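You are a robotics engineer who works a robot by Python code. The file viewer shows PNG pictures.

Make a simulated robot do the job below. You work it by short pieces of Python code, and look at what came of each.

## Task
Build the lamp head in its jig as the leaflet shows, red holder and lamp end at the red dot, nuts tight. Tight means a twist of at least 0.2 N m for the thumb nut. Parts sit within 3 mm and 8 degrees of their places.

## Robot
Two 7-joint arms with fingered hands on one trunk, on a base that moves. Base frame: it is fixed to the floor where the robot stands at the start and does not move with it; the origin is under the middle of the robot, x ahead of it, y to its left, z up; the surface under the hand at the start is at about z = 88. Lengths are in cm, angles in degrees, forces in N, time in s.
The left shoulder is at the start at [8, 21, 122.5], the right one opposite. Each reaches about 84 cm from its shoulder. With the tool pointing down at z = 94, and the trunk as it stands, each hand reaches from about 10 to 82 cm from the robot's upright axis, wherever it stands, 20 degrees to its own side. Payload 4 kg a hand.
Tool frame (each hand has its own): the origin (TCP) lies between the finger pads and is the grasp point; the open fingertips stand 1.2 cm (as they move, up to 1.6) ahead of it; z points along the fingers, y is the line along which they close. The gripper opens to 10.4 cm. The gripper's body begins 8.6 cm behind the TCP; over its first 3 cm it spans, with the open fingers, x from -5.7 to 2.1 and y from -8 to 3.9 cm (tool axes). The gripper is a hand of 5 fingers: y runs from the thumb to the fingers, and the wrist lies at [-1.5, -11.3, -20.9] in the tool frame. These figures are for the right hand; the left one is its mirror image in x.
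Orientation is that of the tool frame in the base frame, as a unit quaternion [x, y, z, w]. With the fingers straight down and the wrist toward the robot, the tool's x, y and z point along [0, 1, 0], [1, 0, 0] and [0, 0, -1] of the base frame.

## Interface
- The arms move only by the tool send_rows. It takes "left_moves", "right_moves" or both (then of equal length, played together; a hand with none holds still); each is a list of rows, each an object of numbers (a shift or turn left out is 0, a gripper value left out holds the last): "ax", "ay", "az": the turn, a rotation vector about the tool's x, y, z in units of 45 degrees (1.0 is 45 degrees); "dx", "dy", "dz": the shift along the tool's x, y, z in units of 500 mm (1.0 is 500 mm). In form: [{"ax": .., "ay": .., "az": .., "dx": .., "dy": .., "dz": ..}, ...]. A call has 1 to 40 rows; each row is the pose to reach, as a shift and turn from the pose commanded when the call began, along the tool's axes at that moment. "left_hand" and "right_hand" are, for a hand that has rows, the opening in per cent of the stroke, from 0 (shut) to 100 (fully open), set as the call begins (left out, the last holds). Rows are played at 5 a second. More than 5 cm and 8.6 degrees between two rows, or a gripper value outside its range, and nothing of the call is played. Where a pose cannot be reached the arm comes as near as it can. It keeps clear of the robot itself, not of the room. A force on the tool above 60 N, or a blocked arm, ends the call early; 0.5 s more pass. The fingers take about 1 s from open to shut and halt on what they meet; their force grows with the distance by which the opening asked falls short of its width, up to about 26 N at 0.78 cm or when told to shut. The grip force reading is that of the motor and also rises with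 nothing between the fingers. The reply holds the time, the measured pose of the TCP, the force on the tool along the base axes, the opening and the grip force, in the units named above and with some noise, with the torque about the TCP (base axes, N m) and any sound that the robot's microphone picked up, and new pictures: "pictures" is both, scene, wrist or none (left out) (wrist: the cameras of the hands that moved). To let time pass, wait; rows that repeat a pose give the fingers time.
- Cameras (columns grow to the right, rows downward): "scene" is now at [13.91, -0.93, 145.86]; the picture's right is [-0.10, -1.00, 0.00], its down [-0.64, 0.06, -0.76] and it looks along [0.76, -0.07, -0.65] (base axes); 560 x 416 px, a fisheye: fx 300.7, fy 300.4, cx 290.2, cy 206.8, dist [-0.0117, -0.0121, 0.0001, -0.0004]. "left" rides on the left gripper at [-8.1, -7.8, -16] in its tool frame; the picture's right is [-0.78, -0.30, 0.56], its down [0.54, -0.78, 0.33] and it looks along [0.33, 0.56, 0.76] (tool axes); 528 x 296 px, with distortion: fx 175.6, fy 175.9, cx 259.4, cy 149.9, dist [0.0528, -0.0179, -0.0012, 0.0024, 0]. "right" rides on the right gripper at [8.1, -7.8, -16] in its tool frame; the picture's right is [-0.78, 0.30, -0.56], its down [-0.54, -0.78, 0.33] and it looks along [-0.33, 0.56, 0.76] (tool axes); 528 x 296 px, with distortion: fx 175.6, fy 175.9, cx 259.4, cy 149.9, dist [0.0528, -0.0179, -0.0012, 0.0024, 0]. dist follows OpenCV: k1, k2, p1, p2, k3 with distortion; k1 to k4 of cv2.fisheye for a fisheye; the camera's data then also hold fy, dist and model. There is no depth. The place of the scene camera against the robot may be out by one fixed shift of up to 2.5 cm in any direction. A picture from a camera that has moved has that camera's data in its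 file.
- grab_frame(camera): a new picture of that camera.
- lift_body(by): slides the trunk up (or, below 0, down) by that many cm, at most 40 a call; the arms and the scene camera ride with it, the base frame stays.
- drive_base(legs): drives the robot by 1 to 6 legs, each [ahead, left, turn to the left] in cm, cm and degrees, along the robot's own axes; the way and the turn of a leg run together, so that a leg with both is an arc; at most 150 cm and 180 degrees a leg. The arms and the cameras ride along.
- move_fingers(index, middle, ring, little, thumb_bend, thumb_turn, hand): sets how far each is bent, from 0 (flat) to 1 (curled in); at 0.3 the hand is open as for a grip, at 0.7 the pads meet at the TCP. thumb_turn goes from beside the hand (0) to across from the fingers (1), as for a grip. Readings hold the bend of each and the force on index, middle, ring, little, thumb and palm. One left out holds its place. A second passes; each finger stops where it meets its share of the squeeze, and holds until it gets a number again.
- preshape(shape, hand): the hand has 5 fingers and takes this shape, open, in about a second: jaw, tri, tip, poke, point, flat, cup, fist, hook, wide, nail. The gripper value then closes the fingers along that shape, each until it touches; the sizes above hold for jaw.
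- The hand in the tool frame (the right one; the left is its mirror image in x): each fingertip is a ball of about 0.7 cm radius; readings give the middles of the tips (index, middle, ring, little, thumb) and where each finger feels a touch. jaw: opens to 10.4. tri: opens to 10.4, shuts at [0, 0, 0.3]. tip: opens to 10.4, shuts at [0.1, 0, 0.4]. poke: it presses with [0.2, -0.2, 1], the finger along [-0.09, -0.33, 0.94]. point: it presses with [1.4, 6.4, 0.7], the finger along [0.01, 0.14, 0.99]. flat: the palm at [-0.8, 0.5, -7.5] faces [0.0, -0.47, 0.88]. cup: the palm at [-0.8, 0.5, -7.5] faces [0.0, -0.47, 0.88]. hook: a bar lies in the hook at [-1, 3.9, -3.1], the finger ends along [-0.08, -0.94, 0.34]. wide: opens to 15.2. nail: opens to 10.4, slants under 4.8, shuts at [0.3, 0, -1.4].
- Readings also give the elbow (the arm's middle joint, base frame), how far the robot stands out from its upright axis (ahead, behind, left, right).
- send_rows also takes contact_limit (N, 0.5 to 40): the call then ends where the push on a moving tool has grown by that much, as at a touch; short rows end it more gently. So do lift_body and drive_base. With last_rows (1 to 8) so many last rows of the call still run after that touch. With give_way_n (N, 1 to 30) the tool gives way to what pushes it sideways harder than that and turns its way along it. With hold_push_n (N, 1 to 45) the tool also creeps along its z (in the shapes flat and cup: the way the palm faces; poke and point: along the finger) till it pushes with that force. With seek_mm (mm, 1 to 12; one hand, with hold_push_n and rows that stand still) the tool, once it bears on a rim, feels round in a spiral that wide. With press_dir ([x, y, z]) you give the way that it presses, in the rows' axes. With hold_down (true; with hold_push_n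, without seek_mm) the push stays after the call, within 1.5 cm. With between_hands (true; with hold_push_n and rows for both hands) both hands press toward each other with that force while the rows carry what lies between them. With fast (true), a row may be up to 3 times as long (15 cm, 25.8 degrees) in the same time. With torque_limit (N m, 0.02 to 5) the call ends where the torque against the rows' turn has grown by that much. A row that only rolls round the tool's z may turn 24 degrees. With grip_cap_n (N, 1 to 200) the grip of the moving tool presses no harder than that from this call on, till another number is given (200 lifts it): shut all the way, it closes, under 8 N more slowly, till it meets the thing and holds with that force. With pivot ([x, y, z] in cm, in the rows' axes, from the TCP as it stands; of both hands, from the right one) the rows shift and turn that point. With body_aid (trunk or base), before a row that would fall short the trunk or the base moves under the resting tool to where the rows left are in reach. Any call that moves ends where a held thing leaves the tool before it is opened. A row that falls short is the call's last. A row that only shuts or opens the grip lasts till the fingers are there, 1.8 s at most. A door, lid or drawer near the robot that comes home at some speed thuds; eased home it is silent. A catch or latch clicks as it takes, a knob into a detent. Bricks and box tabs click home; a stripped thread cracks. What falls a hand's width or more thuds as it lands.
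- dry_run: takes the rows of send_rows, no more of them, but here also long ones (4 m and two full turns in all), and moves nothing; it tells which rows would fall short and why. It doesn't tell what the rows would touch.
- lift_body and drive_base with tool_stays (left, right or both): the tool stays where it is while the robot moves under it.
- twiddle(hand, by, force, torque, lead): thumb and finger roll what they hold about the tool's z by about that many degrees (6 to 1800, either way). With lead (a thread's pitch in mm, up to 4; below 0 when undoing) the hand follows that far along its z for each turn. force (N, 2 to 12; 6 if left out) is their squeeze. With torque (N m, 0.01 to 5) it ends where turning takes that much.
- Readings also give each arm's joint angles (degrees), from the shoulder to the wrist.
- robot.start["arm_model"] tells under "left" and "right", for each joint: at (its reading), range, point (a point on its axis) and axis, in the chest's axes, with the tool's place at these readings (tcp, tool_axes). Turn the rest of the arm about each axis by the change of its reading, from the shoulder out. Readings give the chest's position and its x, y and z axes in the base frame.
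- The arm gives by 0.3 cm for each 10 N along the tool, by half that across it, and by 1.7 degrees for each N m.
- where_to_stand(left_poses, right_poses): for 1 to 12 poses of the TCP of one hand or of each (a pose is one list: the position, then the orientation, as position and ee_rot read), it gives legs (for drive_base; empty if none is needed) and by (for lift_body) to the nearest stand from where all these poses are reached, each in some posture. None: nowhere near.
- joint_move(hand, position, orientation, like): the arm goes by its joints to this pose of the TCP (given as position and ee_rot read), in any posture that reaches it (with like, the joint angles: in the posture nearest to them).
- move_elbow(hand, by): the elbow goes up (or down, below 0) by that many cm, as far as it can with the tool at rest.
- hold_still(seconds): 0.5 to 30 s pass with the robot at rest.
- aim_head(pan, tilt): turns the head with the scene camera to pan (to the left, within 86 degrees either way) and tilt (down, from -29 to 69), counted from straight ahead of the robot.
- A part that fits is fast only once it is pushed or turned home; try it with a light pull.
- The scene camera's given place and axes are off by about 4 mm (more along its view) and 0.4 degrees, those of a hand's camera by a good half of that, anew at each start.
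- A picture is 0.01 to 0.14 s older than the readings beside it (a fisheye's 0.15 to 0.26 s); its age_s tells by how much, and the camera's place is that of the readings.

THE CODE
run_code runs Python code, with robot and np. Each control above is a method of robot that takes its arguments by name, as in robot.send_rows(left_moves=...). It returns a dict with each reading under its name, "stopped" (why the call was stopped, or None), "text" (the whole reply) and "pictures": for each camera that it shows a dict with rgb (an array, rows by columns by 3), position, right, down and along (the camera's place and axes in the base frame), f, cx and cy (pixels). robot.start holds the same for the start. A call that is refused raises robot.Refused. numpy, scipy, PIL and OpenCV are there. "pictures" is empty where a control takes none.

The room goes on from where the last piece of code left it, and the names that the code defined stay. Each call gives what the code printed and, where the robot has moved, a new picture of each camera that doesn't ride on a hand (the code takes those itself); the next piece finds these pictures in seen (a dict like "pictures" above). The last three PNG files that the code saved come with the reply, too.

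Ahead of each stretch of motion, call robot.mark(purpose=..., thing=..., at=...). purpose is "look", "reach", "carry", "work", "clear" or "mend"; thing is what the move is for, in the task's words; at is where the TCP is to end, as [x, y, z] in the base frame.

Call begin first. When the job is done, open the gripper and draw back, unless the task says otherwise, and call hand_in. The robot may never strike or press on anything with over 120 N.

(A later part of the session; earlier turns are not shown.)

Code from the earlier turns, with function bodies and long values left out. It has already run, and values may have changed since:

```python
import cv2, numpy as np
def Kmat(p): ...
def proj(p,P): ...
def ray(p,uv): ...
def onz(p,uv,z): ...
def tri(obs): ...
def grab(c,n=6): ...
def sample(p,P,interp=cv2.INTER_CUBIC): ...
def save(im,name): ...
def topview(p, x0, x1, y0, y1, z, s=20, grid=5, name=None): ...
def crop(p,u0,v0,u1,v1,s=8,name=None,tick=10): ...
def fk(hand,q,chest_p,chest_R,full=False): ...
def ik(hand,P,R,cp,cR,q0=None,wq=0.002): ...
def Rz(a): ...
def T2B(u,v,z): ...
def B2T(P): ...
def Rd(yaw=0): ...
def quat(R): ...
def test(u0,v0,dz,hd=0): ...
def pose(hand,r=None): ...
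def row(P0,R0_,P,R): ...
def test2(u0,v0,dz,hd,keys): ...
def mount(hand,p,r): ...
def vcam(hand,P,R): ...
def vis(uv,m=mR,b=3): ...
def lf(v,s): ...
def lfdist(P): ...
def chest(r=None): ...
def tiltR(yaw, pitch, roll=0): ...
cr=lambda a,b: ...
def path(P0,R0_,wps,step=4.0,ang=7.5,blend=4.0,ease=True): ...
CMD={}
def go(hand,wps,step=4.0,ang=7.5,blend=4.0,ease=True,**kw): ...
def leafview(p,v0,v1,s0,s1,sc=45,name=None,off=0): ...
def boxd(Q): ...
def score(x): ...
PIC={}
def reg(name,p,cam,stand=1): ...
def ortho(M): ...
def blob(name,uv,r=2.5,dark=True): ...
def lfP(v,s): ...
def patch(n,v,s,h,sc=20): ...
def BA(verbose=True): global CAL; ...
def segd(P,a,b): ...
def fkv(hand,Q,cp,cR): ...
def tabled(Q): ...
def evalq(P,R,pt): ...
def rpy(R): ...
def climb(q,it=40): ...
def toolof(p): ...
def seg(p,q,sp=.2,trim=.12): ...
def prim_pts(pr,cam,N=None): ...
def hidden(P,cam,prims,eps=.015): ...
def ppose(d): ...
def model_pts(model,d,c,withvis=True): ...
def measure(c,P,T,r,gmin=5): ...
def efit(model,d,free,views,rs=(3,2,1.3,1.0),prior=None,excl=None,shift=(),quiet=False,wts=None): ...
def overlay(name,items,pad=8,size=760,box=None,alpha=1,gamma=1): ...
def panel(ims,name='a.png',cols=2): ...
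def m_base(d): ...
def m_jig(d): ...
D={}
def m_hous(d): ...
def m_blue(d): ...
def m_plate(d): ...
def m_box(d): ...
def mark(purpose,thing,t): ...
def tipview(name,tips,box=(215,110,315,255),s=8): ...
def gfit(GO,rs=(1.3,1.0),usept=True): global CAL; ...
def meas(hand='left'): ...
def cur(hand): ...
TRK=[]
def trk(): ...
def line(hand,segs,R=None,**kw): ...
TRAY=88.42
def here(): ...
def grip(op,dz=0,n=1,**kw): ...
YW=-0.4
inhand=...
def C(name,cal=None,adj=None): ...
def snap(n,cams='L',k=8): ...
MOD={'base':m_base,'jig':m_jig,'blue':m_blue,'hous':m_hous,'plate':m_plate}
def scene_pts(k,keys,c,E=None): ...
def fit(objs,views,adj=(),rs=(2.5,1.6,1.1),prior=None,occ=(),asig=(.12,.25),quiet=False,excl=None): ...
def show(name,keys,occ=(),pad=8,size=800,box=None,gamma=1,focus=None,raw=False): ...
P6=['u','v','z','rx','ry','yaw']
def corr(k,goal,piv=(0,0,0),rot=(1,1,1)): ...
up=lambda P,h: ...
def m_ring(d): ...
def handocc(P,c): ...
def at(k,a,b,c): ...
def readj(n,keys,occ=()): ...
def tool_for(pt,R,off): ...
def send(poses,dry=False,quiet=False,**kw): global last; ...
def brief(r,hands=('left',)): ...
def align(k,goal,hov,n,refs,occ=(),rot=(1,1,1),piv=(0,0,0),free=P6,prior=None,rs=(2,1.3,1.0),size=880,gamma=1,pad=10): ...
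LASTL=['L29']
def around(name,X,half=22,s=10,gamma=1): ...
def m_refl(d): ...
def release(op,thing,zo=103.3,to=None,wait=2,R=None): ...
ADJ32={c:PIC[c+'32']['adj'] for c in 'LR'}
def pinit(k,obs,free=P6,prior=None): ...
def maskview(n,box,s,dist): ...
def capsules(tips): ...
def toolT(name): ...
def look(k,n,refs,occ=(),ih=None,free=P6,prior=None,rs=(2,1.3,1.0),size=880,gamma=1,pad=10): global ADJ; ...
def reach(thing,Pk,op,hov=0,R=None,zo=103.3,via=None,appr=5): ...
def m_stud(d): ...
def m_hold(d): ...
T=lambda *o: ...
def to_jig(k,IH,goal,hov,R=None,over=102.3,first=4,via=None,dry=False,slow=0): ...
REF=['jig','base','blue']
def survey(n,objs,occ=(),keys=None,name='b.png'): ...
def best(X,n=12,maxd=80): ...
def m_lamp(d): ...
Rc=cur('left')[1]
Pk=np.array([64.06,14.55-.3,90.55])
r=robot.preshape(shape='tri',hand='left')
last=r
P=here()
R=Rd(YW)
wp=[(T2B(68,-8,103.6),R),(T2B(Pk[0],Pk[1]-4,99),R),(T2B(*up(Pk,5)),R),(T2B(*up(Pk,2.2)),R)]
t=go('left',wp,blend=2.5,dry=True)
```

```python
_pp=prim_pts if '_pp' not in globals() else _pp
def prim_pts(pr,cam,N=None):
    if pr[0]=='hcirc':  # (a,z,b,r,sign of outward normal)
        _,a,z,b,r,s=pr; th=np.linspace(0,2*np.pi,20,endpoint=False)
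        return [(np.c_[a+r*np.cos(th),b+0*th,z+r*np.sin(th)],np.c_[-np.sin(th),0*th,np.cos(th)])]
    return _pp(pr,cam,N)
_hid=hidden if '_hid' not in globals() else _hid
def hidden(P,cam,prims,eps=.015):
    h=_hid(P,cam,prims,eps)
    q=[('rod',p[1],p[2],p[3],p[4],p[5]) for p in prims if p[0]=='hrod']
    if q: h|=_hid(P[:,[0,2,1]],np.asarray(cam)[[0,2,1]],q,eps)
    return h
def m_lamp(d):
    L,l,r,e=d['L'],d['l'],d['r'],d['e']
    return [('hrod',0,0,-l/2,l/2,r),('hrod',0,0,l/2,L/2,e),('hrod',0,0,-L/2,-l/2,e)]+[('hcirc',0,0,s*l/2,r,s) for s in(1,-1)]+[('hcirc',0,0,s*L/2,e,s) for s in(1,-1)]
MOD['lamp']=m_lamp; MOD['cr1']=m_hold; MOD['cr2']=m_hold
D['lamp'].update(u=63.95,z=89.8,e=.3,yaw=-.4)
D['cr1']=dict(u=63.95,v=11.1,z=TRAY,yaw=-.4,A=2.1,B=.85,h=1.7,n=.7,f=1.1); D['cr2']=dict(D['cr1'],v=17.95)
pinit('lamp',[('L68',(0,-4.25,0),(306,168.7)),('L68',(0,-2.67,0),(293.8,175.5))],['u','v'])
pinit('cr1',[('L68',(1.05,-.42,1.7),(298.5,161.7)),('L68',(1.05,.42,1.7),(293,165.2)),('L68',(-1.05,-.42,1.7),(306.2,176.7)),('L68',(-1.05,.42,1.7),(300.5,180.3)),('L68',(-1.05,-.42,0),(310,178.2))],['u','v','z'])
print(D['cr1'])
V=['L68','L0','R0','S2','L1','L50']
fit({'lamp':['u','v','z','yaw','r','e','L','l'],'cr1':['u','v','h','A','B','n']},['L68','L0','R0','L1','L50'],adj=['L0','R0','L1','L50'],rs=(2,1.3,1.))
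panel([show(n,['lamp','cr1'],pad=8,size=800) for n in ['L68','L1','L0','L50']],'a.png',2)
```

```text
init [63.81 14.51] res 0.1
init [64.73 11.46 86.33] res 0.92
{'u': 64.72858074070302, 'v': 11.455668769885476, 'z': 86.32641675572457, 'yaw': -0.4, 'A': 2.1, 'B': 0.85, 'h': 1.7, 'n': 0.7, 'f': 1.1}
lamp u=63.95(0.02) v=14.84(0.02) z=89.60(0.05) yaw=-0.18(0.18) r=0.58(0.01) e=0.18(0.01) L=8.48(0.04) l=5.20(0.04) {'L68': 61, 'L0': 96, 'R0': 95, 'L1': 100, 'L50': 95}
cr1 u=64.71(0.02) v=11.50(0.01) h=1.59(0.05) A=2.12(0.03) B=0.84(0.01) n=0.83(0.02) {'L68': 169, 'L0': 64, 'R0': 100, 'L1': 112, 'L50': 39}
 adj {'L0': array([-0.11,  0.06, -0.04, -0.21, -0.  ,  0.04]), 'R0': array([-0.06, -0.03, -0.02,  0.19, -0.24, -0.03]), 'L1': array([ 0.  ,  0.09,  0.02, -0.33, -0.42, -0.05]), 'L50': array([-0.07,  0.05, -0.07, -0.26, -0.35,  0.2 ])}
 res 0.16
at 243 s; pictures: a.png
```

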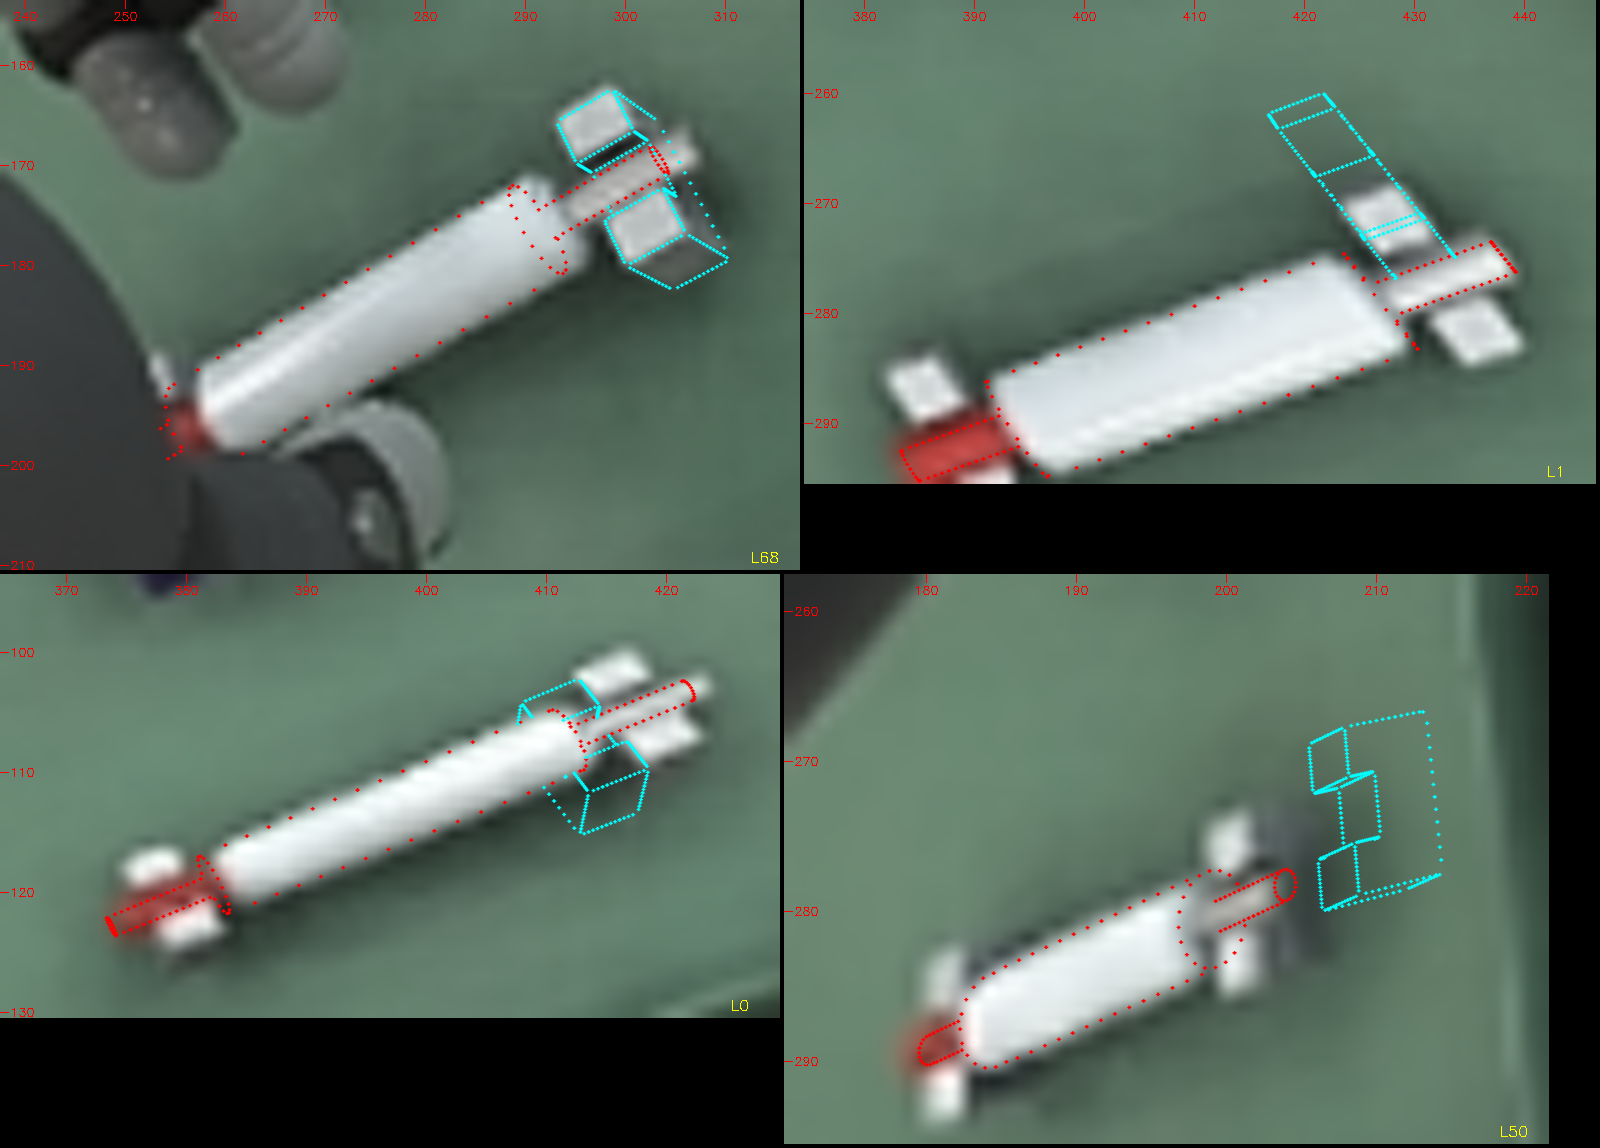

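```python
for n in ['L0','R0','L1']: PIC[n]['adj']=np.zeros(6)
PIC['L50']['adj']=ADJ32['L'].copy()
D['lamp'].update(u=63.9,v=14.5,z=89.75,e=.28,yaw=-.4,L=8.5,l=5.2,r=.58)
D['cr1']=dict(u=63.95,v=11.1,z=TRAY,yaw=-.4,A=1.95,B=.78,h=1.6,n=.7,f=1.05)
pinit('cr1',[('L68',(.97,-.39,1.6),(298.5,161.7)),('L68',(.97,.39,1.6),(293,165.2)),('L68',(-.97,-.39,1.6),(306.2,176.7)),('L68',(-.97,.39,1.6),(300.5,180.3)),('L68',(-.97,-.39,0),(310,178.2))],['u','v'])
fit({'cr1':['u','v','h','A','B','n']},['L68'],rs=(1.5,1.,1.),occ=['lamp'])
pinit('lamp',[('L68',(0,-4.25,0),(306,168.7)),('L68',(0,-2.6,0),(293.8,175.5))],['u','v'])
fit({'lamp':['u','v','z','yaw','r','L','l'],'cr1':['u','v','h','A','B','n']},['L68','L0','R0','L1','L50'],adj=['L0','R0','L1','L50'],rs=(1.5,1.,1.))
panel([show(n,['lamp','cr1'],pad=8,size=800) for n in ['L68','L1','L0','L50']],'a.png',2)
```

```text
init [63.91 10.98] res 1.09
cr1 u=63.91(0.04) v=11.03(0.02) h=1.42(0.08) A=1.92(0.04) B=0.78(0.02) n=0.77(0.03) {'L68': 172}
 res 0.15
init [63.84 14.49] res 0.16
lamp u=63.98(0.02) v=14.44(0.02) z=89.45(0.04) yaw=-1.21(0.17) r=0.57(0.01) L=8.61(0.03) l=5.20(0.03) {'L68': 81, 'L0': 87, 'R0': 89, 'L1': 78, 'L50': 87}
cr1 u=63.98(0.01) v=11.04(0.01) h=1.32(0.04) A=1.98(0.02) B=0.80(0.01) n=0.46(0.02) {'L68': 144, 'L0': 131, 'R0': 102, 'L1': 112, 'L50': 165}
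 adj {'L0': array([ 0.06,  0.02, -0.  , -0.29,  0.17, -0.19]), 'R0': array([ 0.02,  0.04,  0.01, -0.06,  0.04, -0.15]), 'L1': array([ 0.02, -0.03, -0.02,  0.29,  0.14,  0.04]), 'L50': array([-0.  ,  0.02, -0.05, -0.17, -0.06,  0.17])}
 res 0.13
at 243 s; pictures: a.png
```

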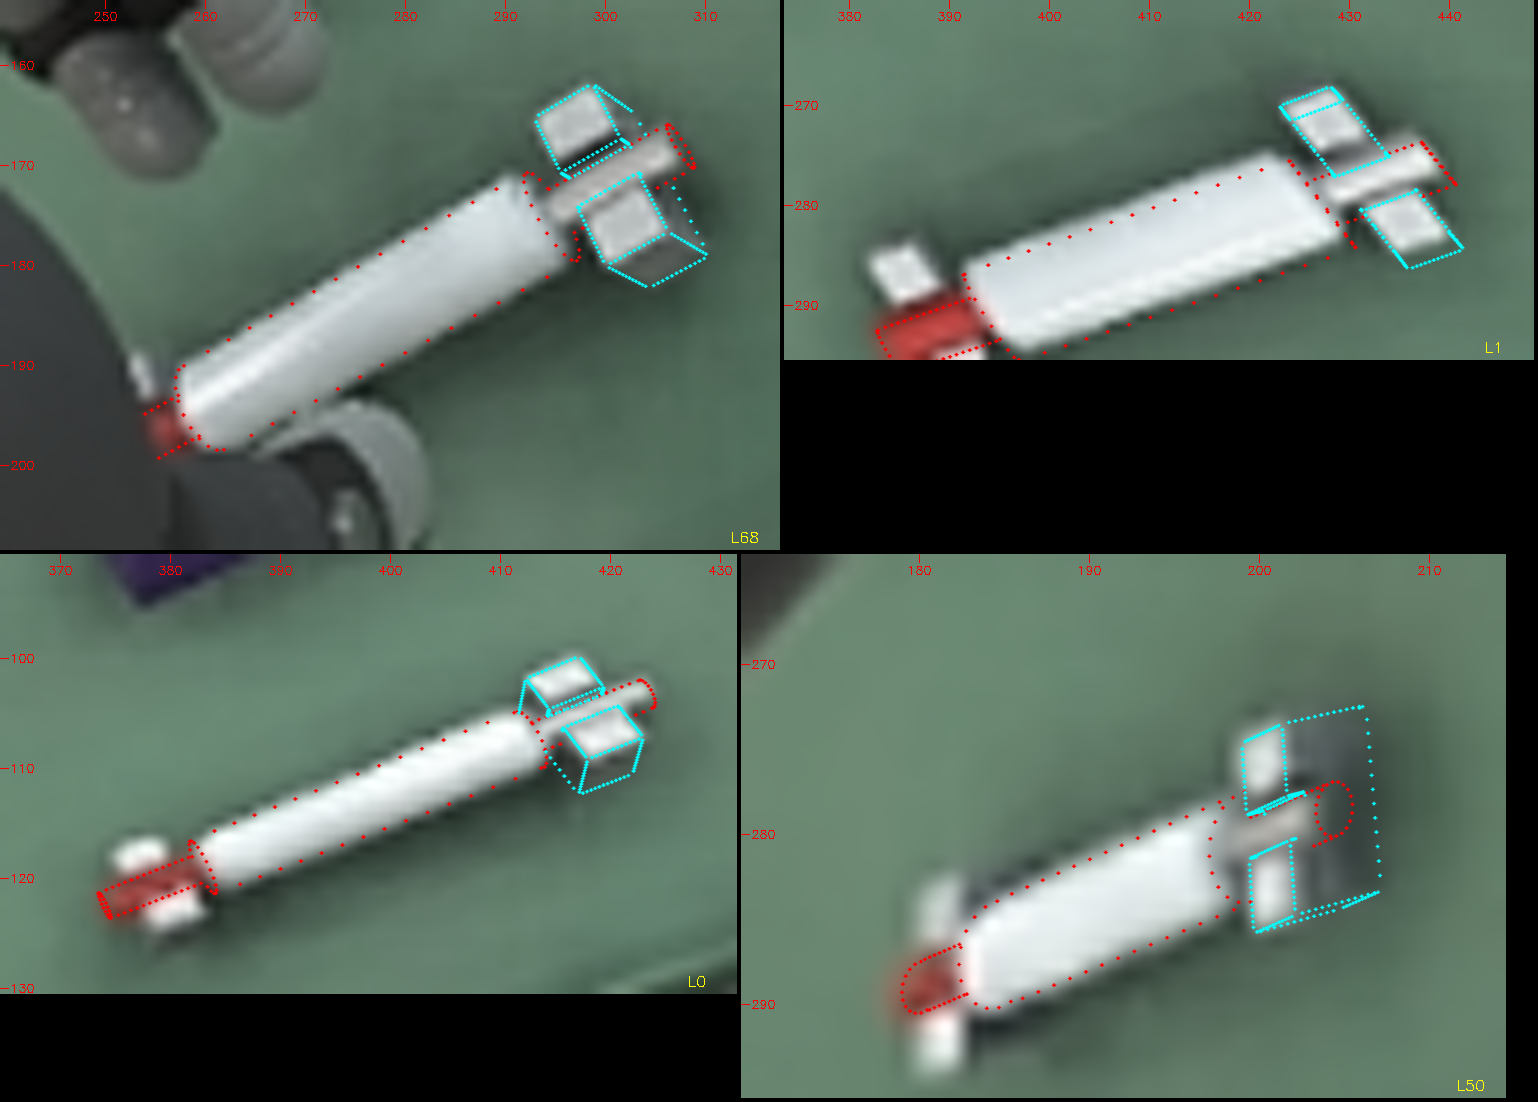

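```python
D['lamp'].update(u=63.92,v=14.49,z=89.65,yaw=-.6,L=8.5,l=5.15,r=.57,e=.26)
Pk=np.array([63.92+.08,14.49-.3,90.25])
e=TRK[-1][:3]; print(e)
Pc=Pk-e*.7
line('left',[(up(Pc,.8),.8),(Pc,.4),(Pc,1)],contact_limit=3)
r=grip(0,n=1,grip_cap_n=6)
print(r['left_touch'])
```

```text
[-0.15 -0.06 -0.1 ]
t=244.3 stopped=no
 left T=[63.94 14.24 90.12] rpy=[-0.44  0.44 -0.34] F=[ 0.54 -0.21 -0.4 ] M=[-0.03  0.   -0.04] w=3.44 gf=0.1 ff=[0.1, 0.0, 0.0, 0.0, 0.1, 0.0] q=[  66.   75. -117.  128.   24.  -71.   83.]
 trk [-0.17  0.   -0.2  -0.44  0.44  0.06]
t=246.2 stopped=no
 left T=[63.95 14.26 90.11] rpy=[-0.42  0.46 -0.34] F=[ 0.5  -0.52  0.7 ] M=[-0.01  0.03  0.01] w=0.87 gf=6.3 ff=[2.5, 2.2, 0.1, 0.0, 4.4, 0.0] q=[  66.   75. -117.  128.   24.  -71.   83.]
 left_mean force: [0.25, 0.1, 0.07] | left_touch: [[-0.96, 0.7, 0.47], [0.76, 0.71, 0.37], -, -, [0.0, -0.51, 0.53]]
 tips [[-0.88, 1.17, 0.41], [0.8, 1.32, 0.37], [2.52, -0.65, -5.73], [3.6, -0.84, -6.35], [-0.02, -0.94, 0.26]]
[[-0.96, 0.7, 0.47], [0.76, 0.71, 0.37], None, None, [0.0, -0.51, 0.53]]
at 246 s; pictures: scene
```

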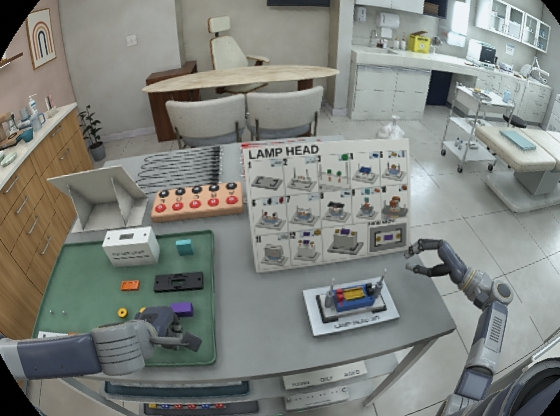

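```python
snap(69,'L',10); PIC['L69']['adj']=ADJ32['L'].copy()
D['lamp'].update(z=89.62)
fit({'lamp':['u','v','yaw']},['L69'],rs=(2,1.3,1.),occ=['cr1'])
IH=inhand(D['lamp'],'L69'); print(IH); LASTL[0]='L69'
panel([show('L69',['lamp'],pad=12,size=900)],'b.png',1)
G=dict(u=67.84,v=-25.0,z=94.68,yaw=-.1); gp=np.array([G['u'],G['v'],G['z']])
print(tool_for(gp,Rd(YW),IH[0]))
```

```text
lamp u=63.97(0.02) v=14.56(0.02) yaw=-1.06(0.47) {'L69': 50}
 res 0.11
(array([0.33, 0.1 , 0.73]), array([[-0.01,  1.  , -0.  ],
       [ 1.  ,  0.01, -0.  ],
       [-0.  , -0.  , -1.  ]]))
[ 67.73 -25.33  95.41]
at 246 s; pictures: b.png
```

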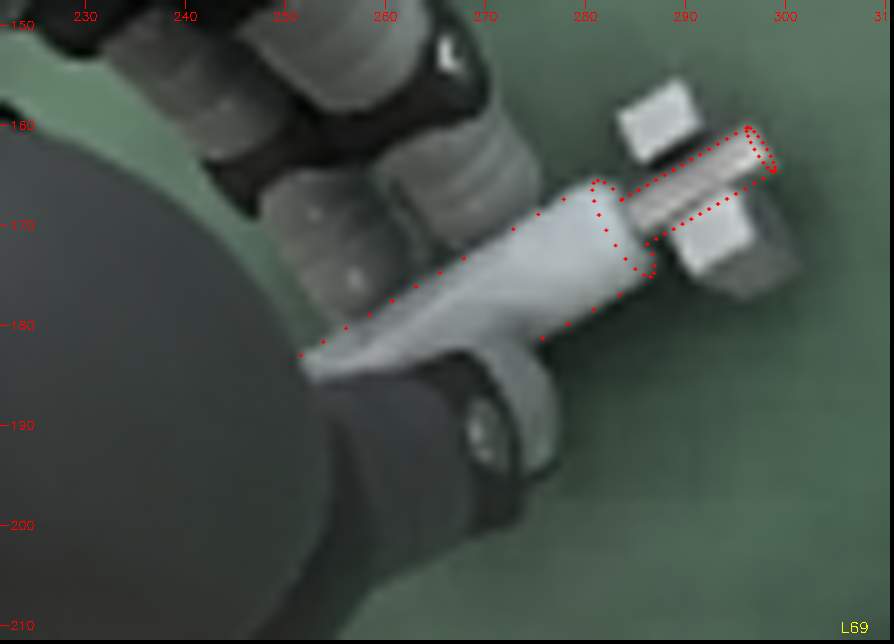

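```python
mark('carry','lamp',tool_for(gp,Rd(YW),IH[0]))
to_jig('lamp',IH,gp,1.6,R=Rd(YW+.6),over=102.6,first=4,slow=1.0)
OCC=['refl','sp1','sp2','stL','stR','black','red']
ADJ=dict(ADJ32)
look('lamp',70,REF,OCC,ih=IH,free=['u','v','z','rx','yaw'],pad=14)
print(' off',np.array([D['lamp'][p]-G.get(p,0) for p in P6]))
```

```text
t=251.0 stopped=no
 left T=[ 67.65 -25.36  97.09] rpy=[-0.51  0.01  0.13] F=[ 0.06  0.82 -0.5 ] M=[ 0.01  0.   -0.01] w=0.74 gf=6.2 ff=[2.5, 2.3, 0.0, 0.0, 4.5, 0.0] q=[-23.  83. -89.  67.  46. -91.  95.]
 left_touch: [[-0.83, 0.69, 0.5], [0.91, 0.71, 0.56], -, -, [0.12, -0.5, 0.47]]
 trk [-0.08 -0.03  0.08 -0.51  0.   -0.07]
 pred [ 67.74 -24.94  96.61   0.2   -0.19  -0.5 ]
lamp u=67.69(0.04) v=-24.92(0.02) z=96.50(0.04) rx=1.89(0.60) yaw=0.91(0.68) {'L70': 64, 'R70': 61}
 res 0.21
 off [-0.15  0.08  1.82  1.89 -0.19  1.01]
at 251 s; pictures: scene, a.png
```

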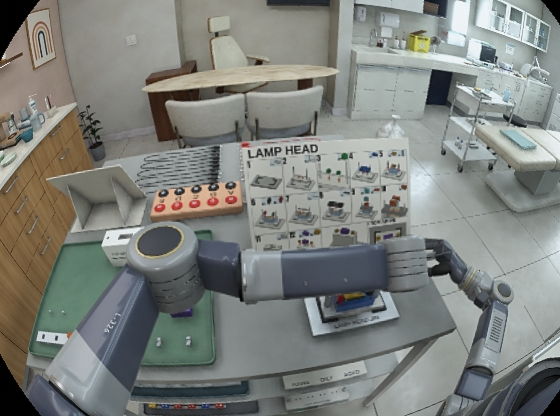

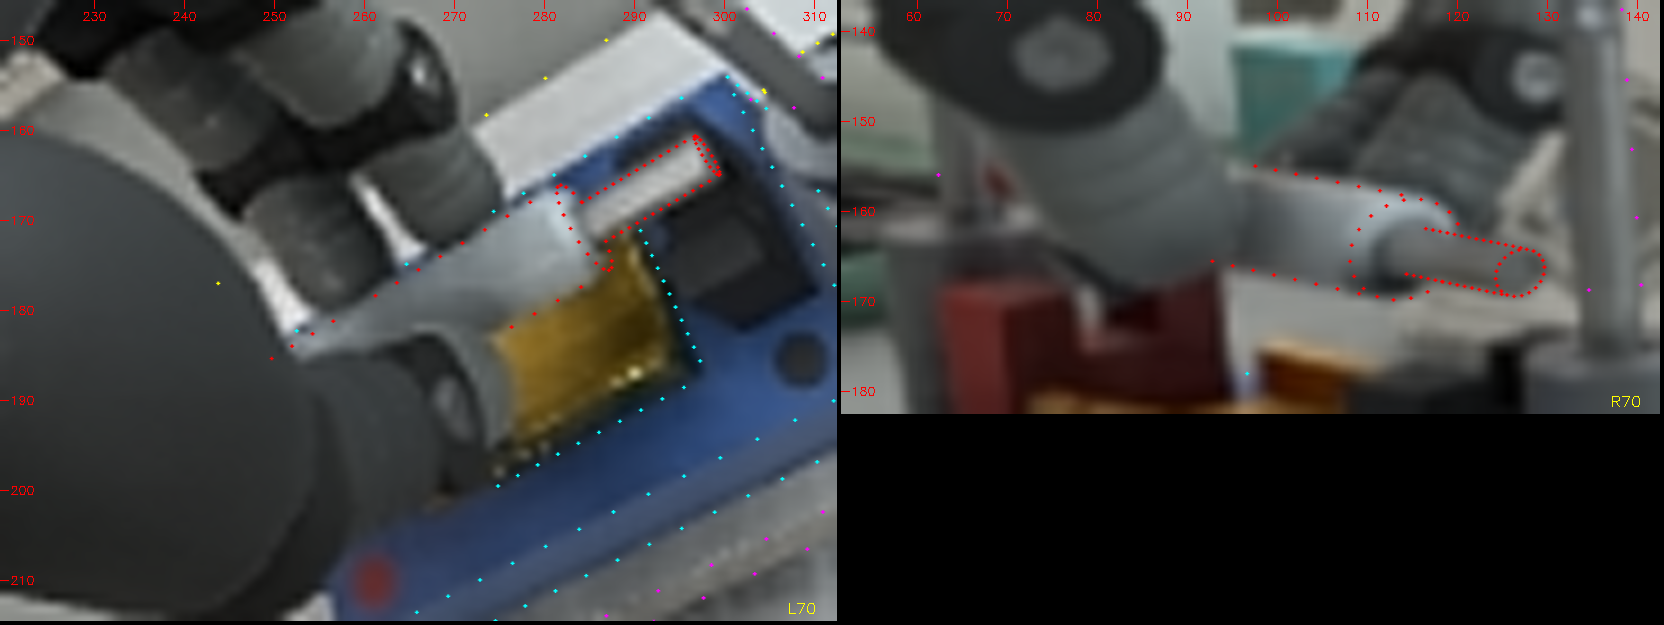

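```python
D['lamp'].update(yaw=-.3,rx=.5,u=67.72)
fit({'lamp':['u','v','z','rx','yaw','l','e','r']},['L70','R70'],occ=REF+OCC,rs=(1.3,1.),prior={'yaw':.5,'rx':.5})
align('lamp',G,1.0,71,REF,OCC,rot=(.3,0,.3),free=['u','v','z','rx','yaw'],prior={'yaw':.5,'rx':.5},pad=14)
```

```text
lamp u=67.74(0.03) v=-24.93(0.02) z=96.45(0.02) rx=0.89(0.35) yaw=-0.11(0.39) l=4.80(0.06) e=0.27(0.01) r=0.59(0.01) {'L70': 57, 'R70': 62}
 res 0.12
 shift [ 0.1  -0.07 -0.77] turn [-0.27  0.    0.  ]
t=252.3 stopped=no
 left T=[ 67.79 -25.41  96.33] rpy=[-0.33  0.02  0.19] F=[ 1.03  0.48 -0.8 ] M=[ 0.   -0.02  0.02] w=0.74 gf=6.4 ff=[2.5, 2.4, 0.0, 0.1, 4.5, 0.0] q=[-23.  82. -89.  66.  45. -90.  95.]
 left_touch: [[-0.78, 0.69, 0.47], [0.89, 0.73, 0.45], -, -, [0.14, -0.48, 0.5]]
 trk [-0.05 -0.01  0.1  -0.06  0.02 -0.01]
 pred [ 67.86 -25.03  95.67   0.88  -0.19  -0.11]
lamp u=67.87(0.02) v=-25.02(0.02) z=95.69(0.02) rx=0.98(0.33) yaw=-0.22(0.36) {'L71': 61, 'R71': 56}
 res 0.14
 off [ 0.03 -0.02  1.01  0.98 -0.19 -0.12]
at 252 s; pictures: scene, a.png
```

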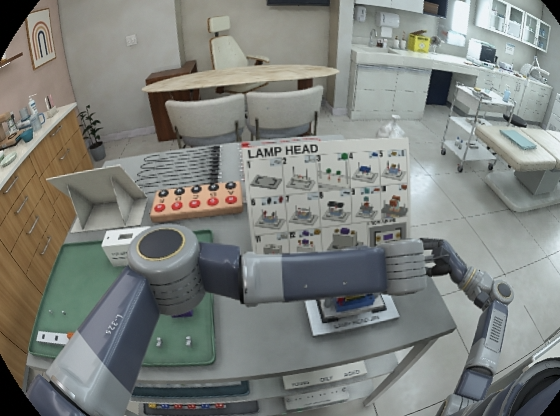

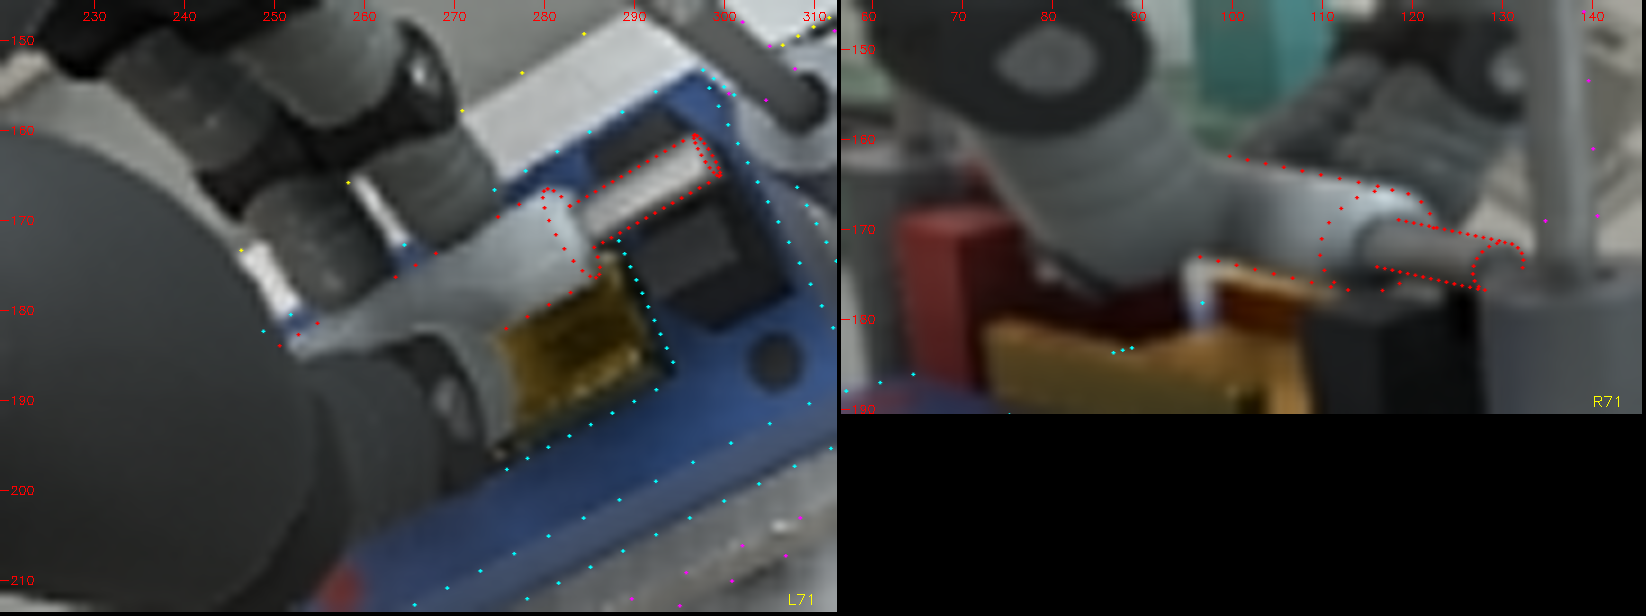

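```python
ih=inhand(D['lamp'],LASTL[0]); P=here()
r=line('left',[(P+np.array([-.01,.02,-1.15]),.1)],contact_limit=2.5)
D['lamp']['l']=5.15
look('lamp',72,REF,OCC,ih=ih,free=['u','v','z','rx','yaw'],prior={'yaw':.7,'rx':.7},pad=14)
print(' off',np.array([D['lamp'][p]-G.get(p,0) for p in P6]))
```

```text
t=255.1 stopped=stopped in row 11 (left hand): the force on the tool changed by as muc
 left T=[ 67.84 -25.45  95.51] rpy=[-0.37  0.09  0.15] F=[ 0.25 -0.87  0.4 ] M=[-0.02  0.01  0.02] w=0.71 gf=5.7 ff=[3.0, 2.6, 0.0, 0.0, 4.9, 0.1] q=[-23.  81. -89.  66.  44. -90.  95.]
 left_touch: [[-0.73, 0.75, 0.63], [0.89, 0.66, 0.54], -, -, [0.06, -0.45, 0.53]]
 trk [ 0.01 -0.07 -0.   -0.1   0.09 -0.05]
 pred [ 67.85 -25.06  94.86   0.91  -0.1   -0.24]
lamp u=67.83(0.03) v=-25.13(0.03) z=94.84(0.03) rx=1.02(0.57) yaw=-1.33(0.55) {'L72': 42, 'R72': 33}
 res 0.2
 off [-0.01 -0.13  0.16  1.02 -0.1  -1.23]
at 255 s; pictures: scene, a.png
```

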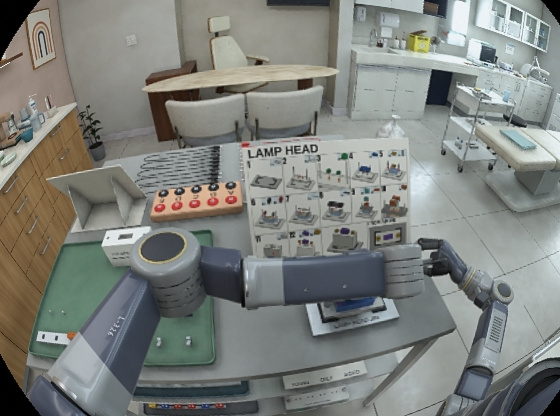

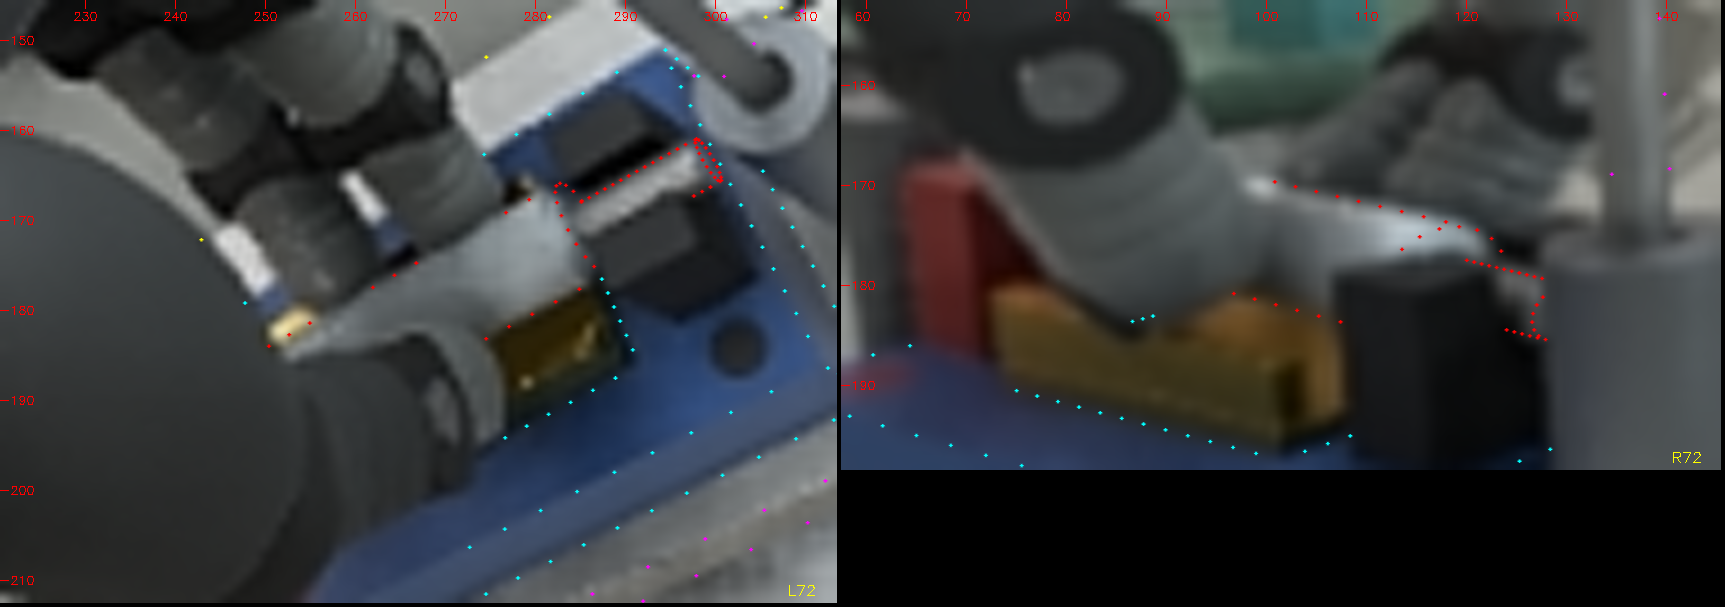

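```python
P0,Rr=cur('left'); P=B2T(P0)
mark('clear','lamp',[P[0],P[1],103.3])
P1=T2B(P[0],P[1]+.04,P[2]+.02)
pp=[(P1,Rr)]*3+path(P1,Rr,[(T2B(P[0],P[1],101.8),Rr),(T2B(P[0],P[1]+1,103.3),Rd(YW))],step=3.6,blend=2)
send({'left':pp},left_hand=25); trk()
D['lamp'].update(z=94.68,v=-25.03,rx=0,yaw=-.2)
survey(73,{'lamp':['u','v','z','rx','yaw'],'red':P6,'black':P6,'refl':['u','v','z','yaw']},occ=['sp1','sp2','stL','stR'])
```

```text
t=257.9 stopped=no
 left T=[ 67.91 -24.25 103.26] rpy=[-0.28  0.12 -0.39] F=[-0.21  0.06 -0.6 ] M=[-0.02 -0.02  0.  ] w=2.48 gf=0.0 ff=[0.0, 0.1, 0.1, 0.0, 0.0, 0.0] q=[-21.  89. -85.  70.  50. -96.  91.]
 trk [ 0.07  0.13 -0.04 -0.28  0.12  0.01]
lamp u=67.83(0.02) v=-25.17(0.03) z=94.85(0.02) rx=-0.19(0.31) yaw=-1.74(0.28) {'L73': 78, 'R73': 63}
red u=67.93(0.02) v=-21.52(0.04) z=93.35(0.01) rx=1.92(0.80) ry=-0.42(0.47) yaw=-1.20(0.69) {'L73': 71, 'R73': 125}
black u=67.78(0.02) v=-28.42(0.02) z=93.35(0.01) rx=0.08(0.62) ry=0.28(0.46) yaw=-0.43(0.55) {'L73': 154, 'R73': 110}
refl u=67.84(0.02) v=-24.94(0.03) z=93.02(0.02) yaw=-0.04(0.32) {'L73': 82, 'R73': 57}
 adj {'L73': array([ 0.15, -0.07, -0.28, -0.  , -0.43, -0.05]), 'R73': array([-0.12,  0.08,  0.06, -0.25, -0.03, -0.05])}
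 res 0.15
at 258 s; pictures: scene, b.png
```

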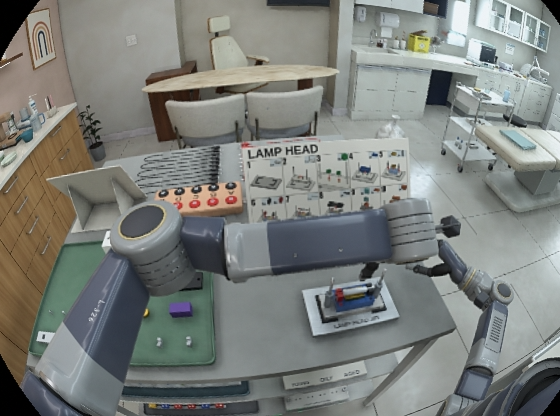

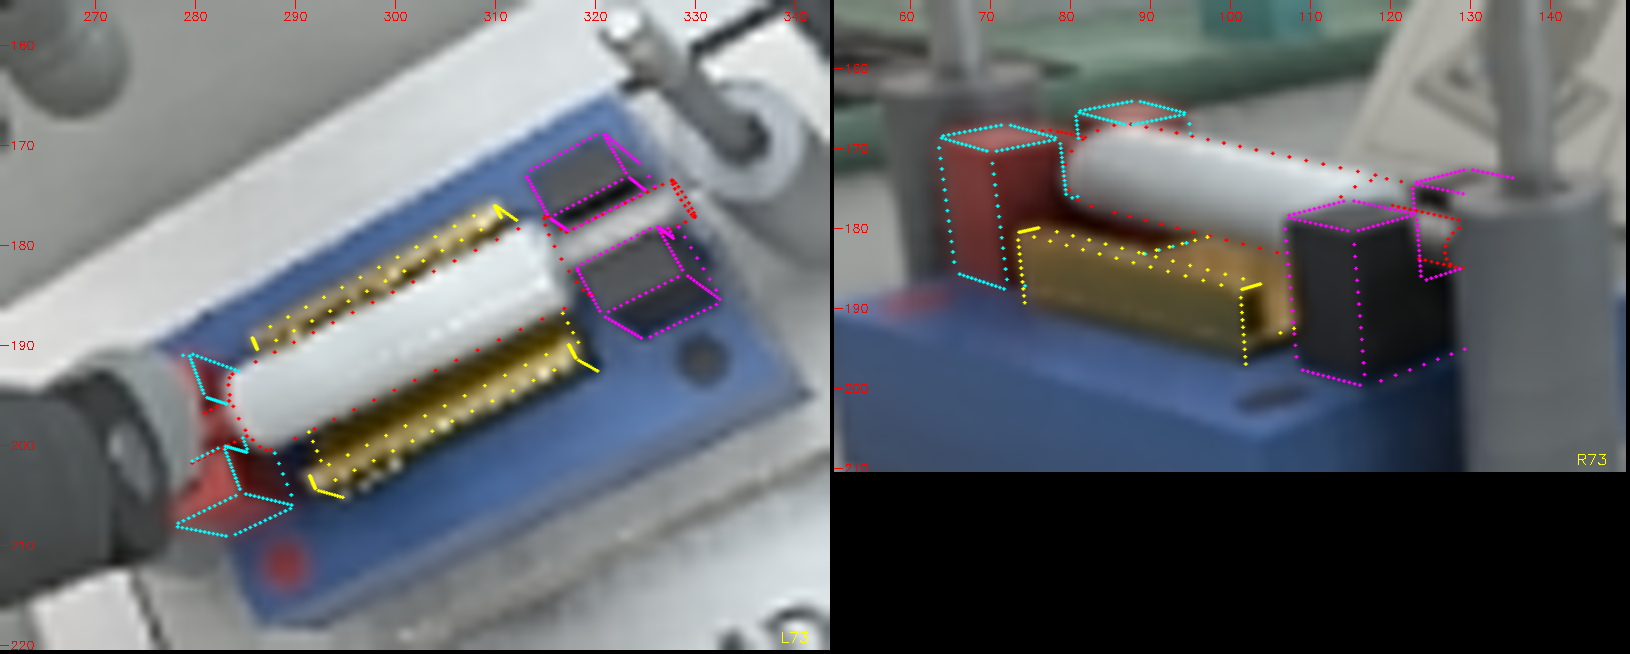

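```python
V=['L73','R73']
fit({'jig':[],'base':['u','v','yaw'],'blue':['u','v','yaw']},V,adj=V,occ=['lamp','red','black','refl','sp1','sp2'],rs=(2,1.3,1))
fit({'lamp':['u','v','z','rx','yaw','e','r','l','L'],'red':P6,'black':P6},V,occ=['blue','refl','sp1','sp2','stL','stR'],rs=(1.3,1,1),prior={'L':.2,'l':.2})
panel([show('L73',['lamp'],occ=['red','black'],box=(305,165,340,200),size=800,raw=True,gamma=.6),show('R73',['lamp'],occ=['red','black'],box=(100,160,140,200),size=800,raw=True,gamma=.6),show('R73',['lamp'],occ=['red','black'],box=(60,155,100,195),size=800,raw=True,gamma=.6),show('R73',['lamp','red','black'],occ=['refl'],box=(70,155,135,200),size=800,gamma=.6)])
```

```text
base u=67.73(0.01) v=-25.08(0.01) yaw=-0.36(0.12) {'L73': 102, 'R73': 92}
blue u=67.82(0.01) v=-25.02(0.02) yaw=-0.13(0.17) {'L73': 93, 'R73': 72}
 adj {'L73': array([ 0.36, -0.01, -0.4 ,  0.18, -0.82,  0.11]), 'R73': array([-0.11,  0.12,  0.09, -0.19, -0.09, -0.01])}
 res 0.14
lamp u=67.80(0.01) v=-25.18(0.03) z=94.85(0.01) rx=-0.45(0.28) yaw=-2.28(0.31) e=0.30(0.01) r=0.59(0.01) l=5.19(0.05) L=8.73(0.07) {'L73': 73, 'R73': 61}
red u=67.91(0.02) v=-21.56(0.03) z=93.35(0.01) rx=1.88(0.82) ry=-0.55(0.47) yaw=-1.10(0.74) {'L73': 79, 'R73': 123}
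black u=67.75(0.01) v=-28.46(0.02) z=93.36(0.01) rx=0.31(0.64) ry=0.21(0.47) yaw=-0.42(0.57) {'L73': 151, 'R73': 113}
 res 0.12
at 258 s; pictures: a.png
```

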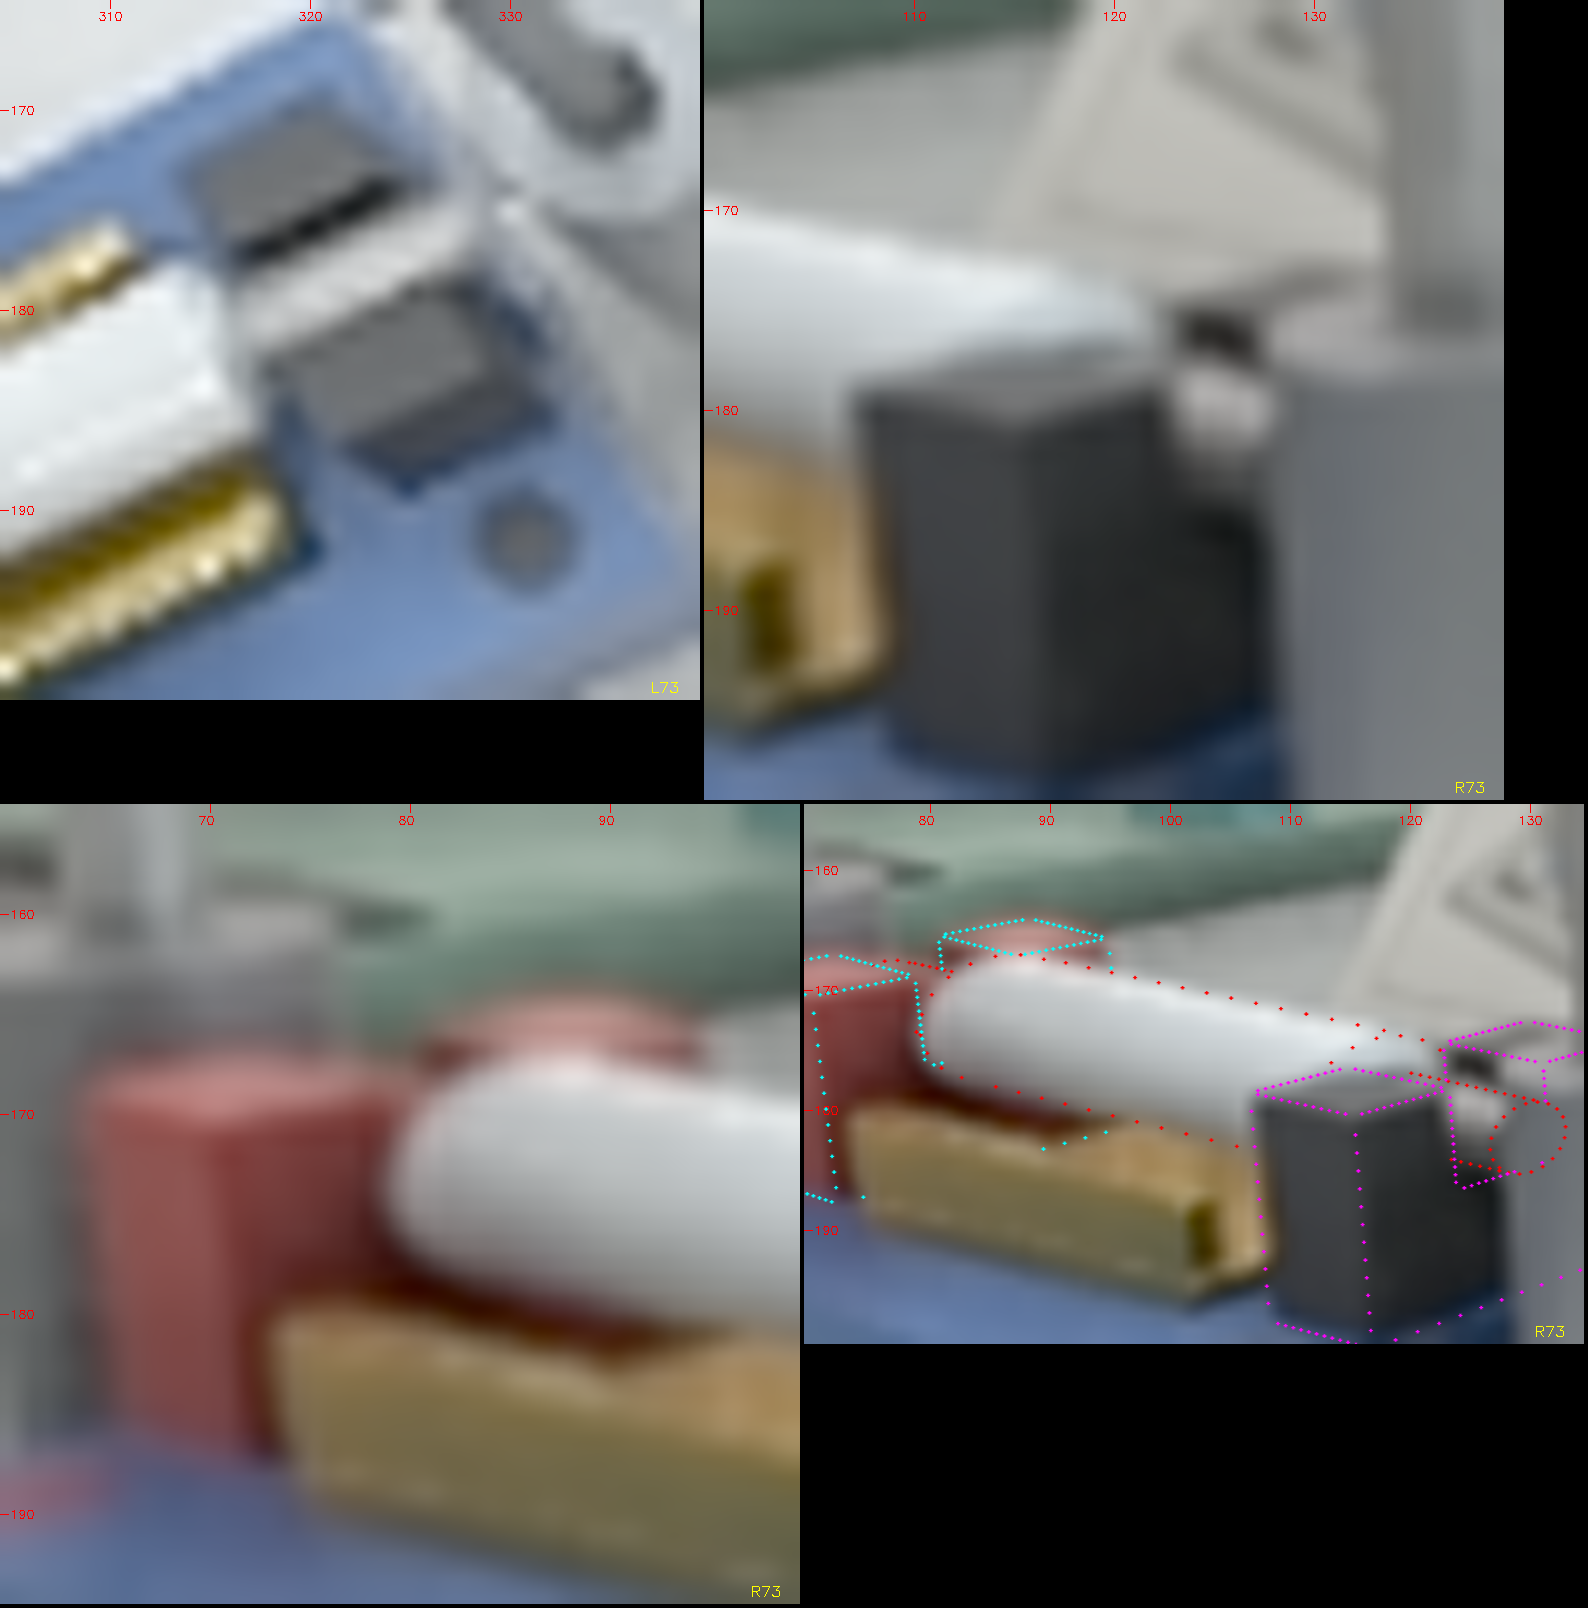

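```python
def dif(a,b,box,s=8,g=3):
    A=C(a); B=C(b); d=dict(A); x=A['rgb'].astype(float); y=B['rgb'].astype(float); y=y*x.mean()/y.mean(); d['rgb']=np.clip(128+g*(y-x),0,255); return crop(d,*box,s)
bx=(15,110,200,260)
panel([dif('R67','R73',bx,5),dif('R71','R73',bx,5),dif('R71','R72',bx,5),dif('R72','R73',bx,5)])
```

```text
at 258 s; pictures: a.png
```

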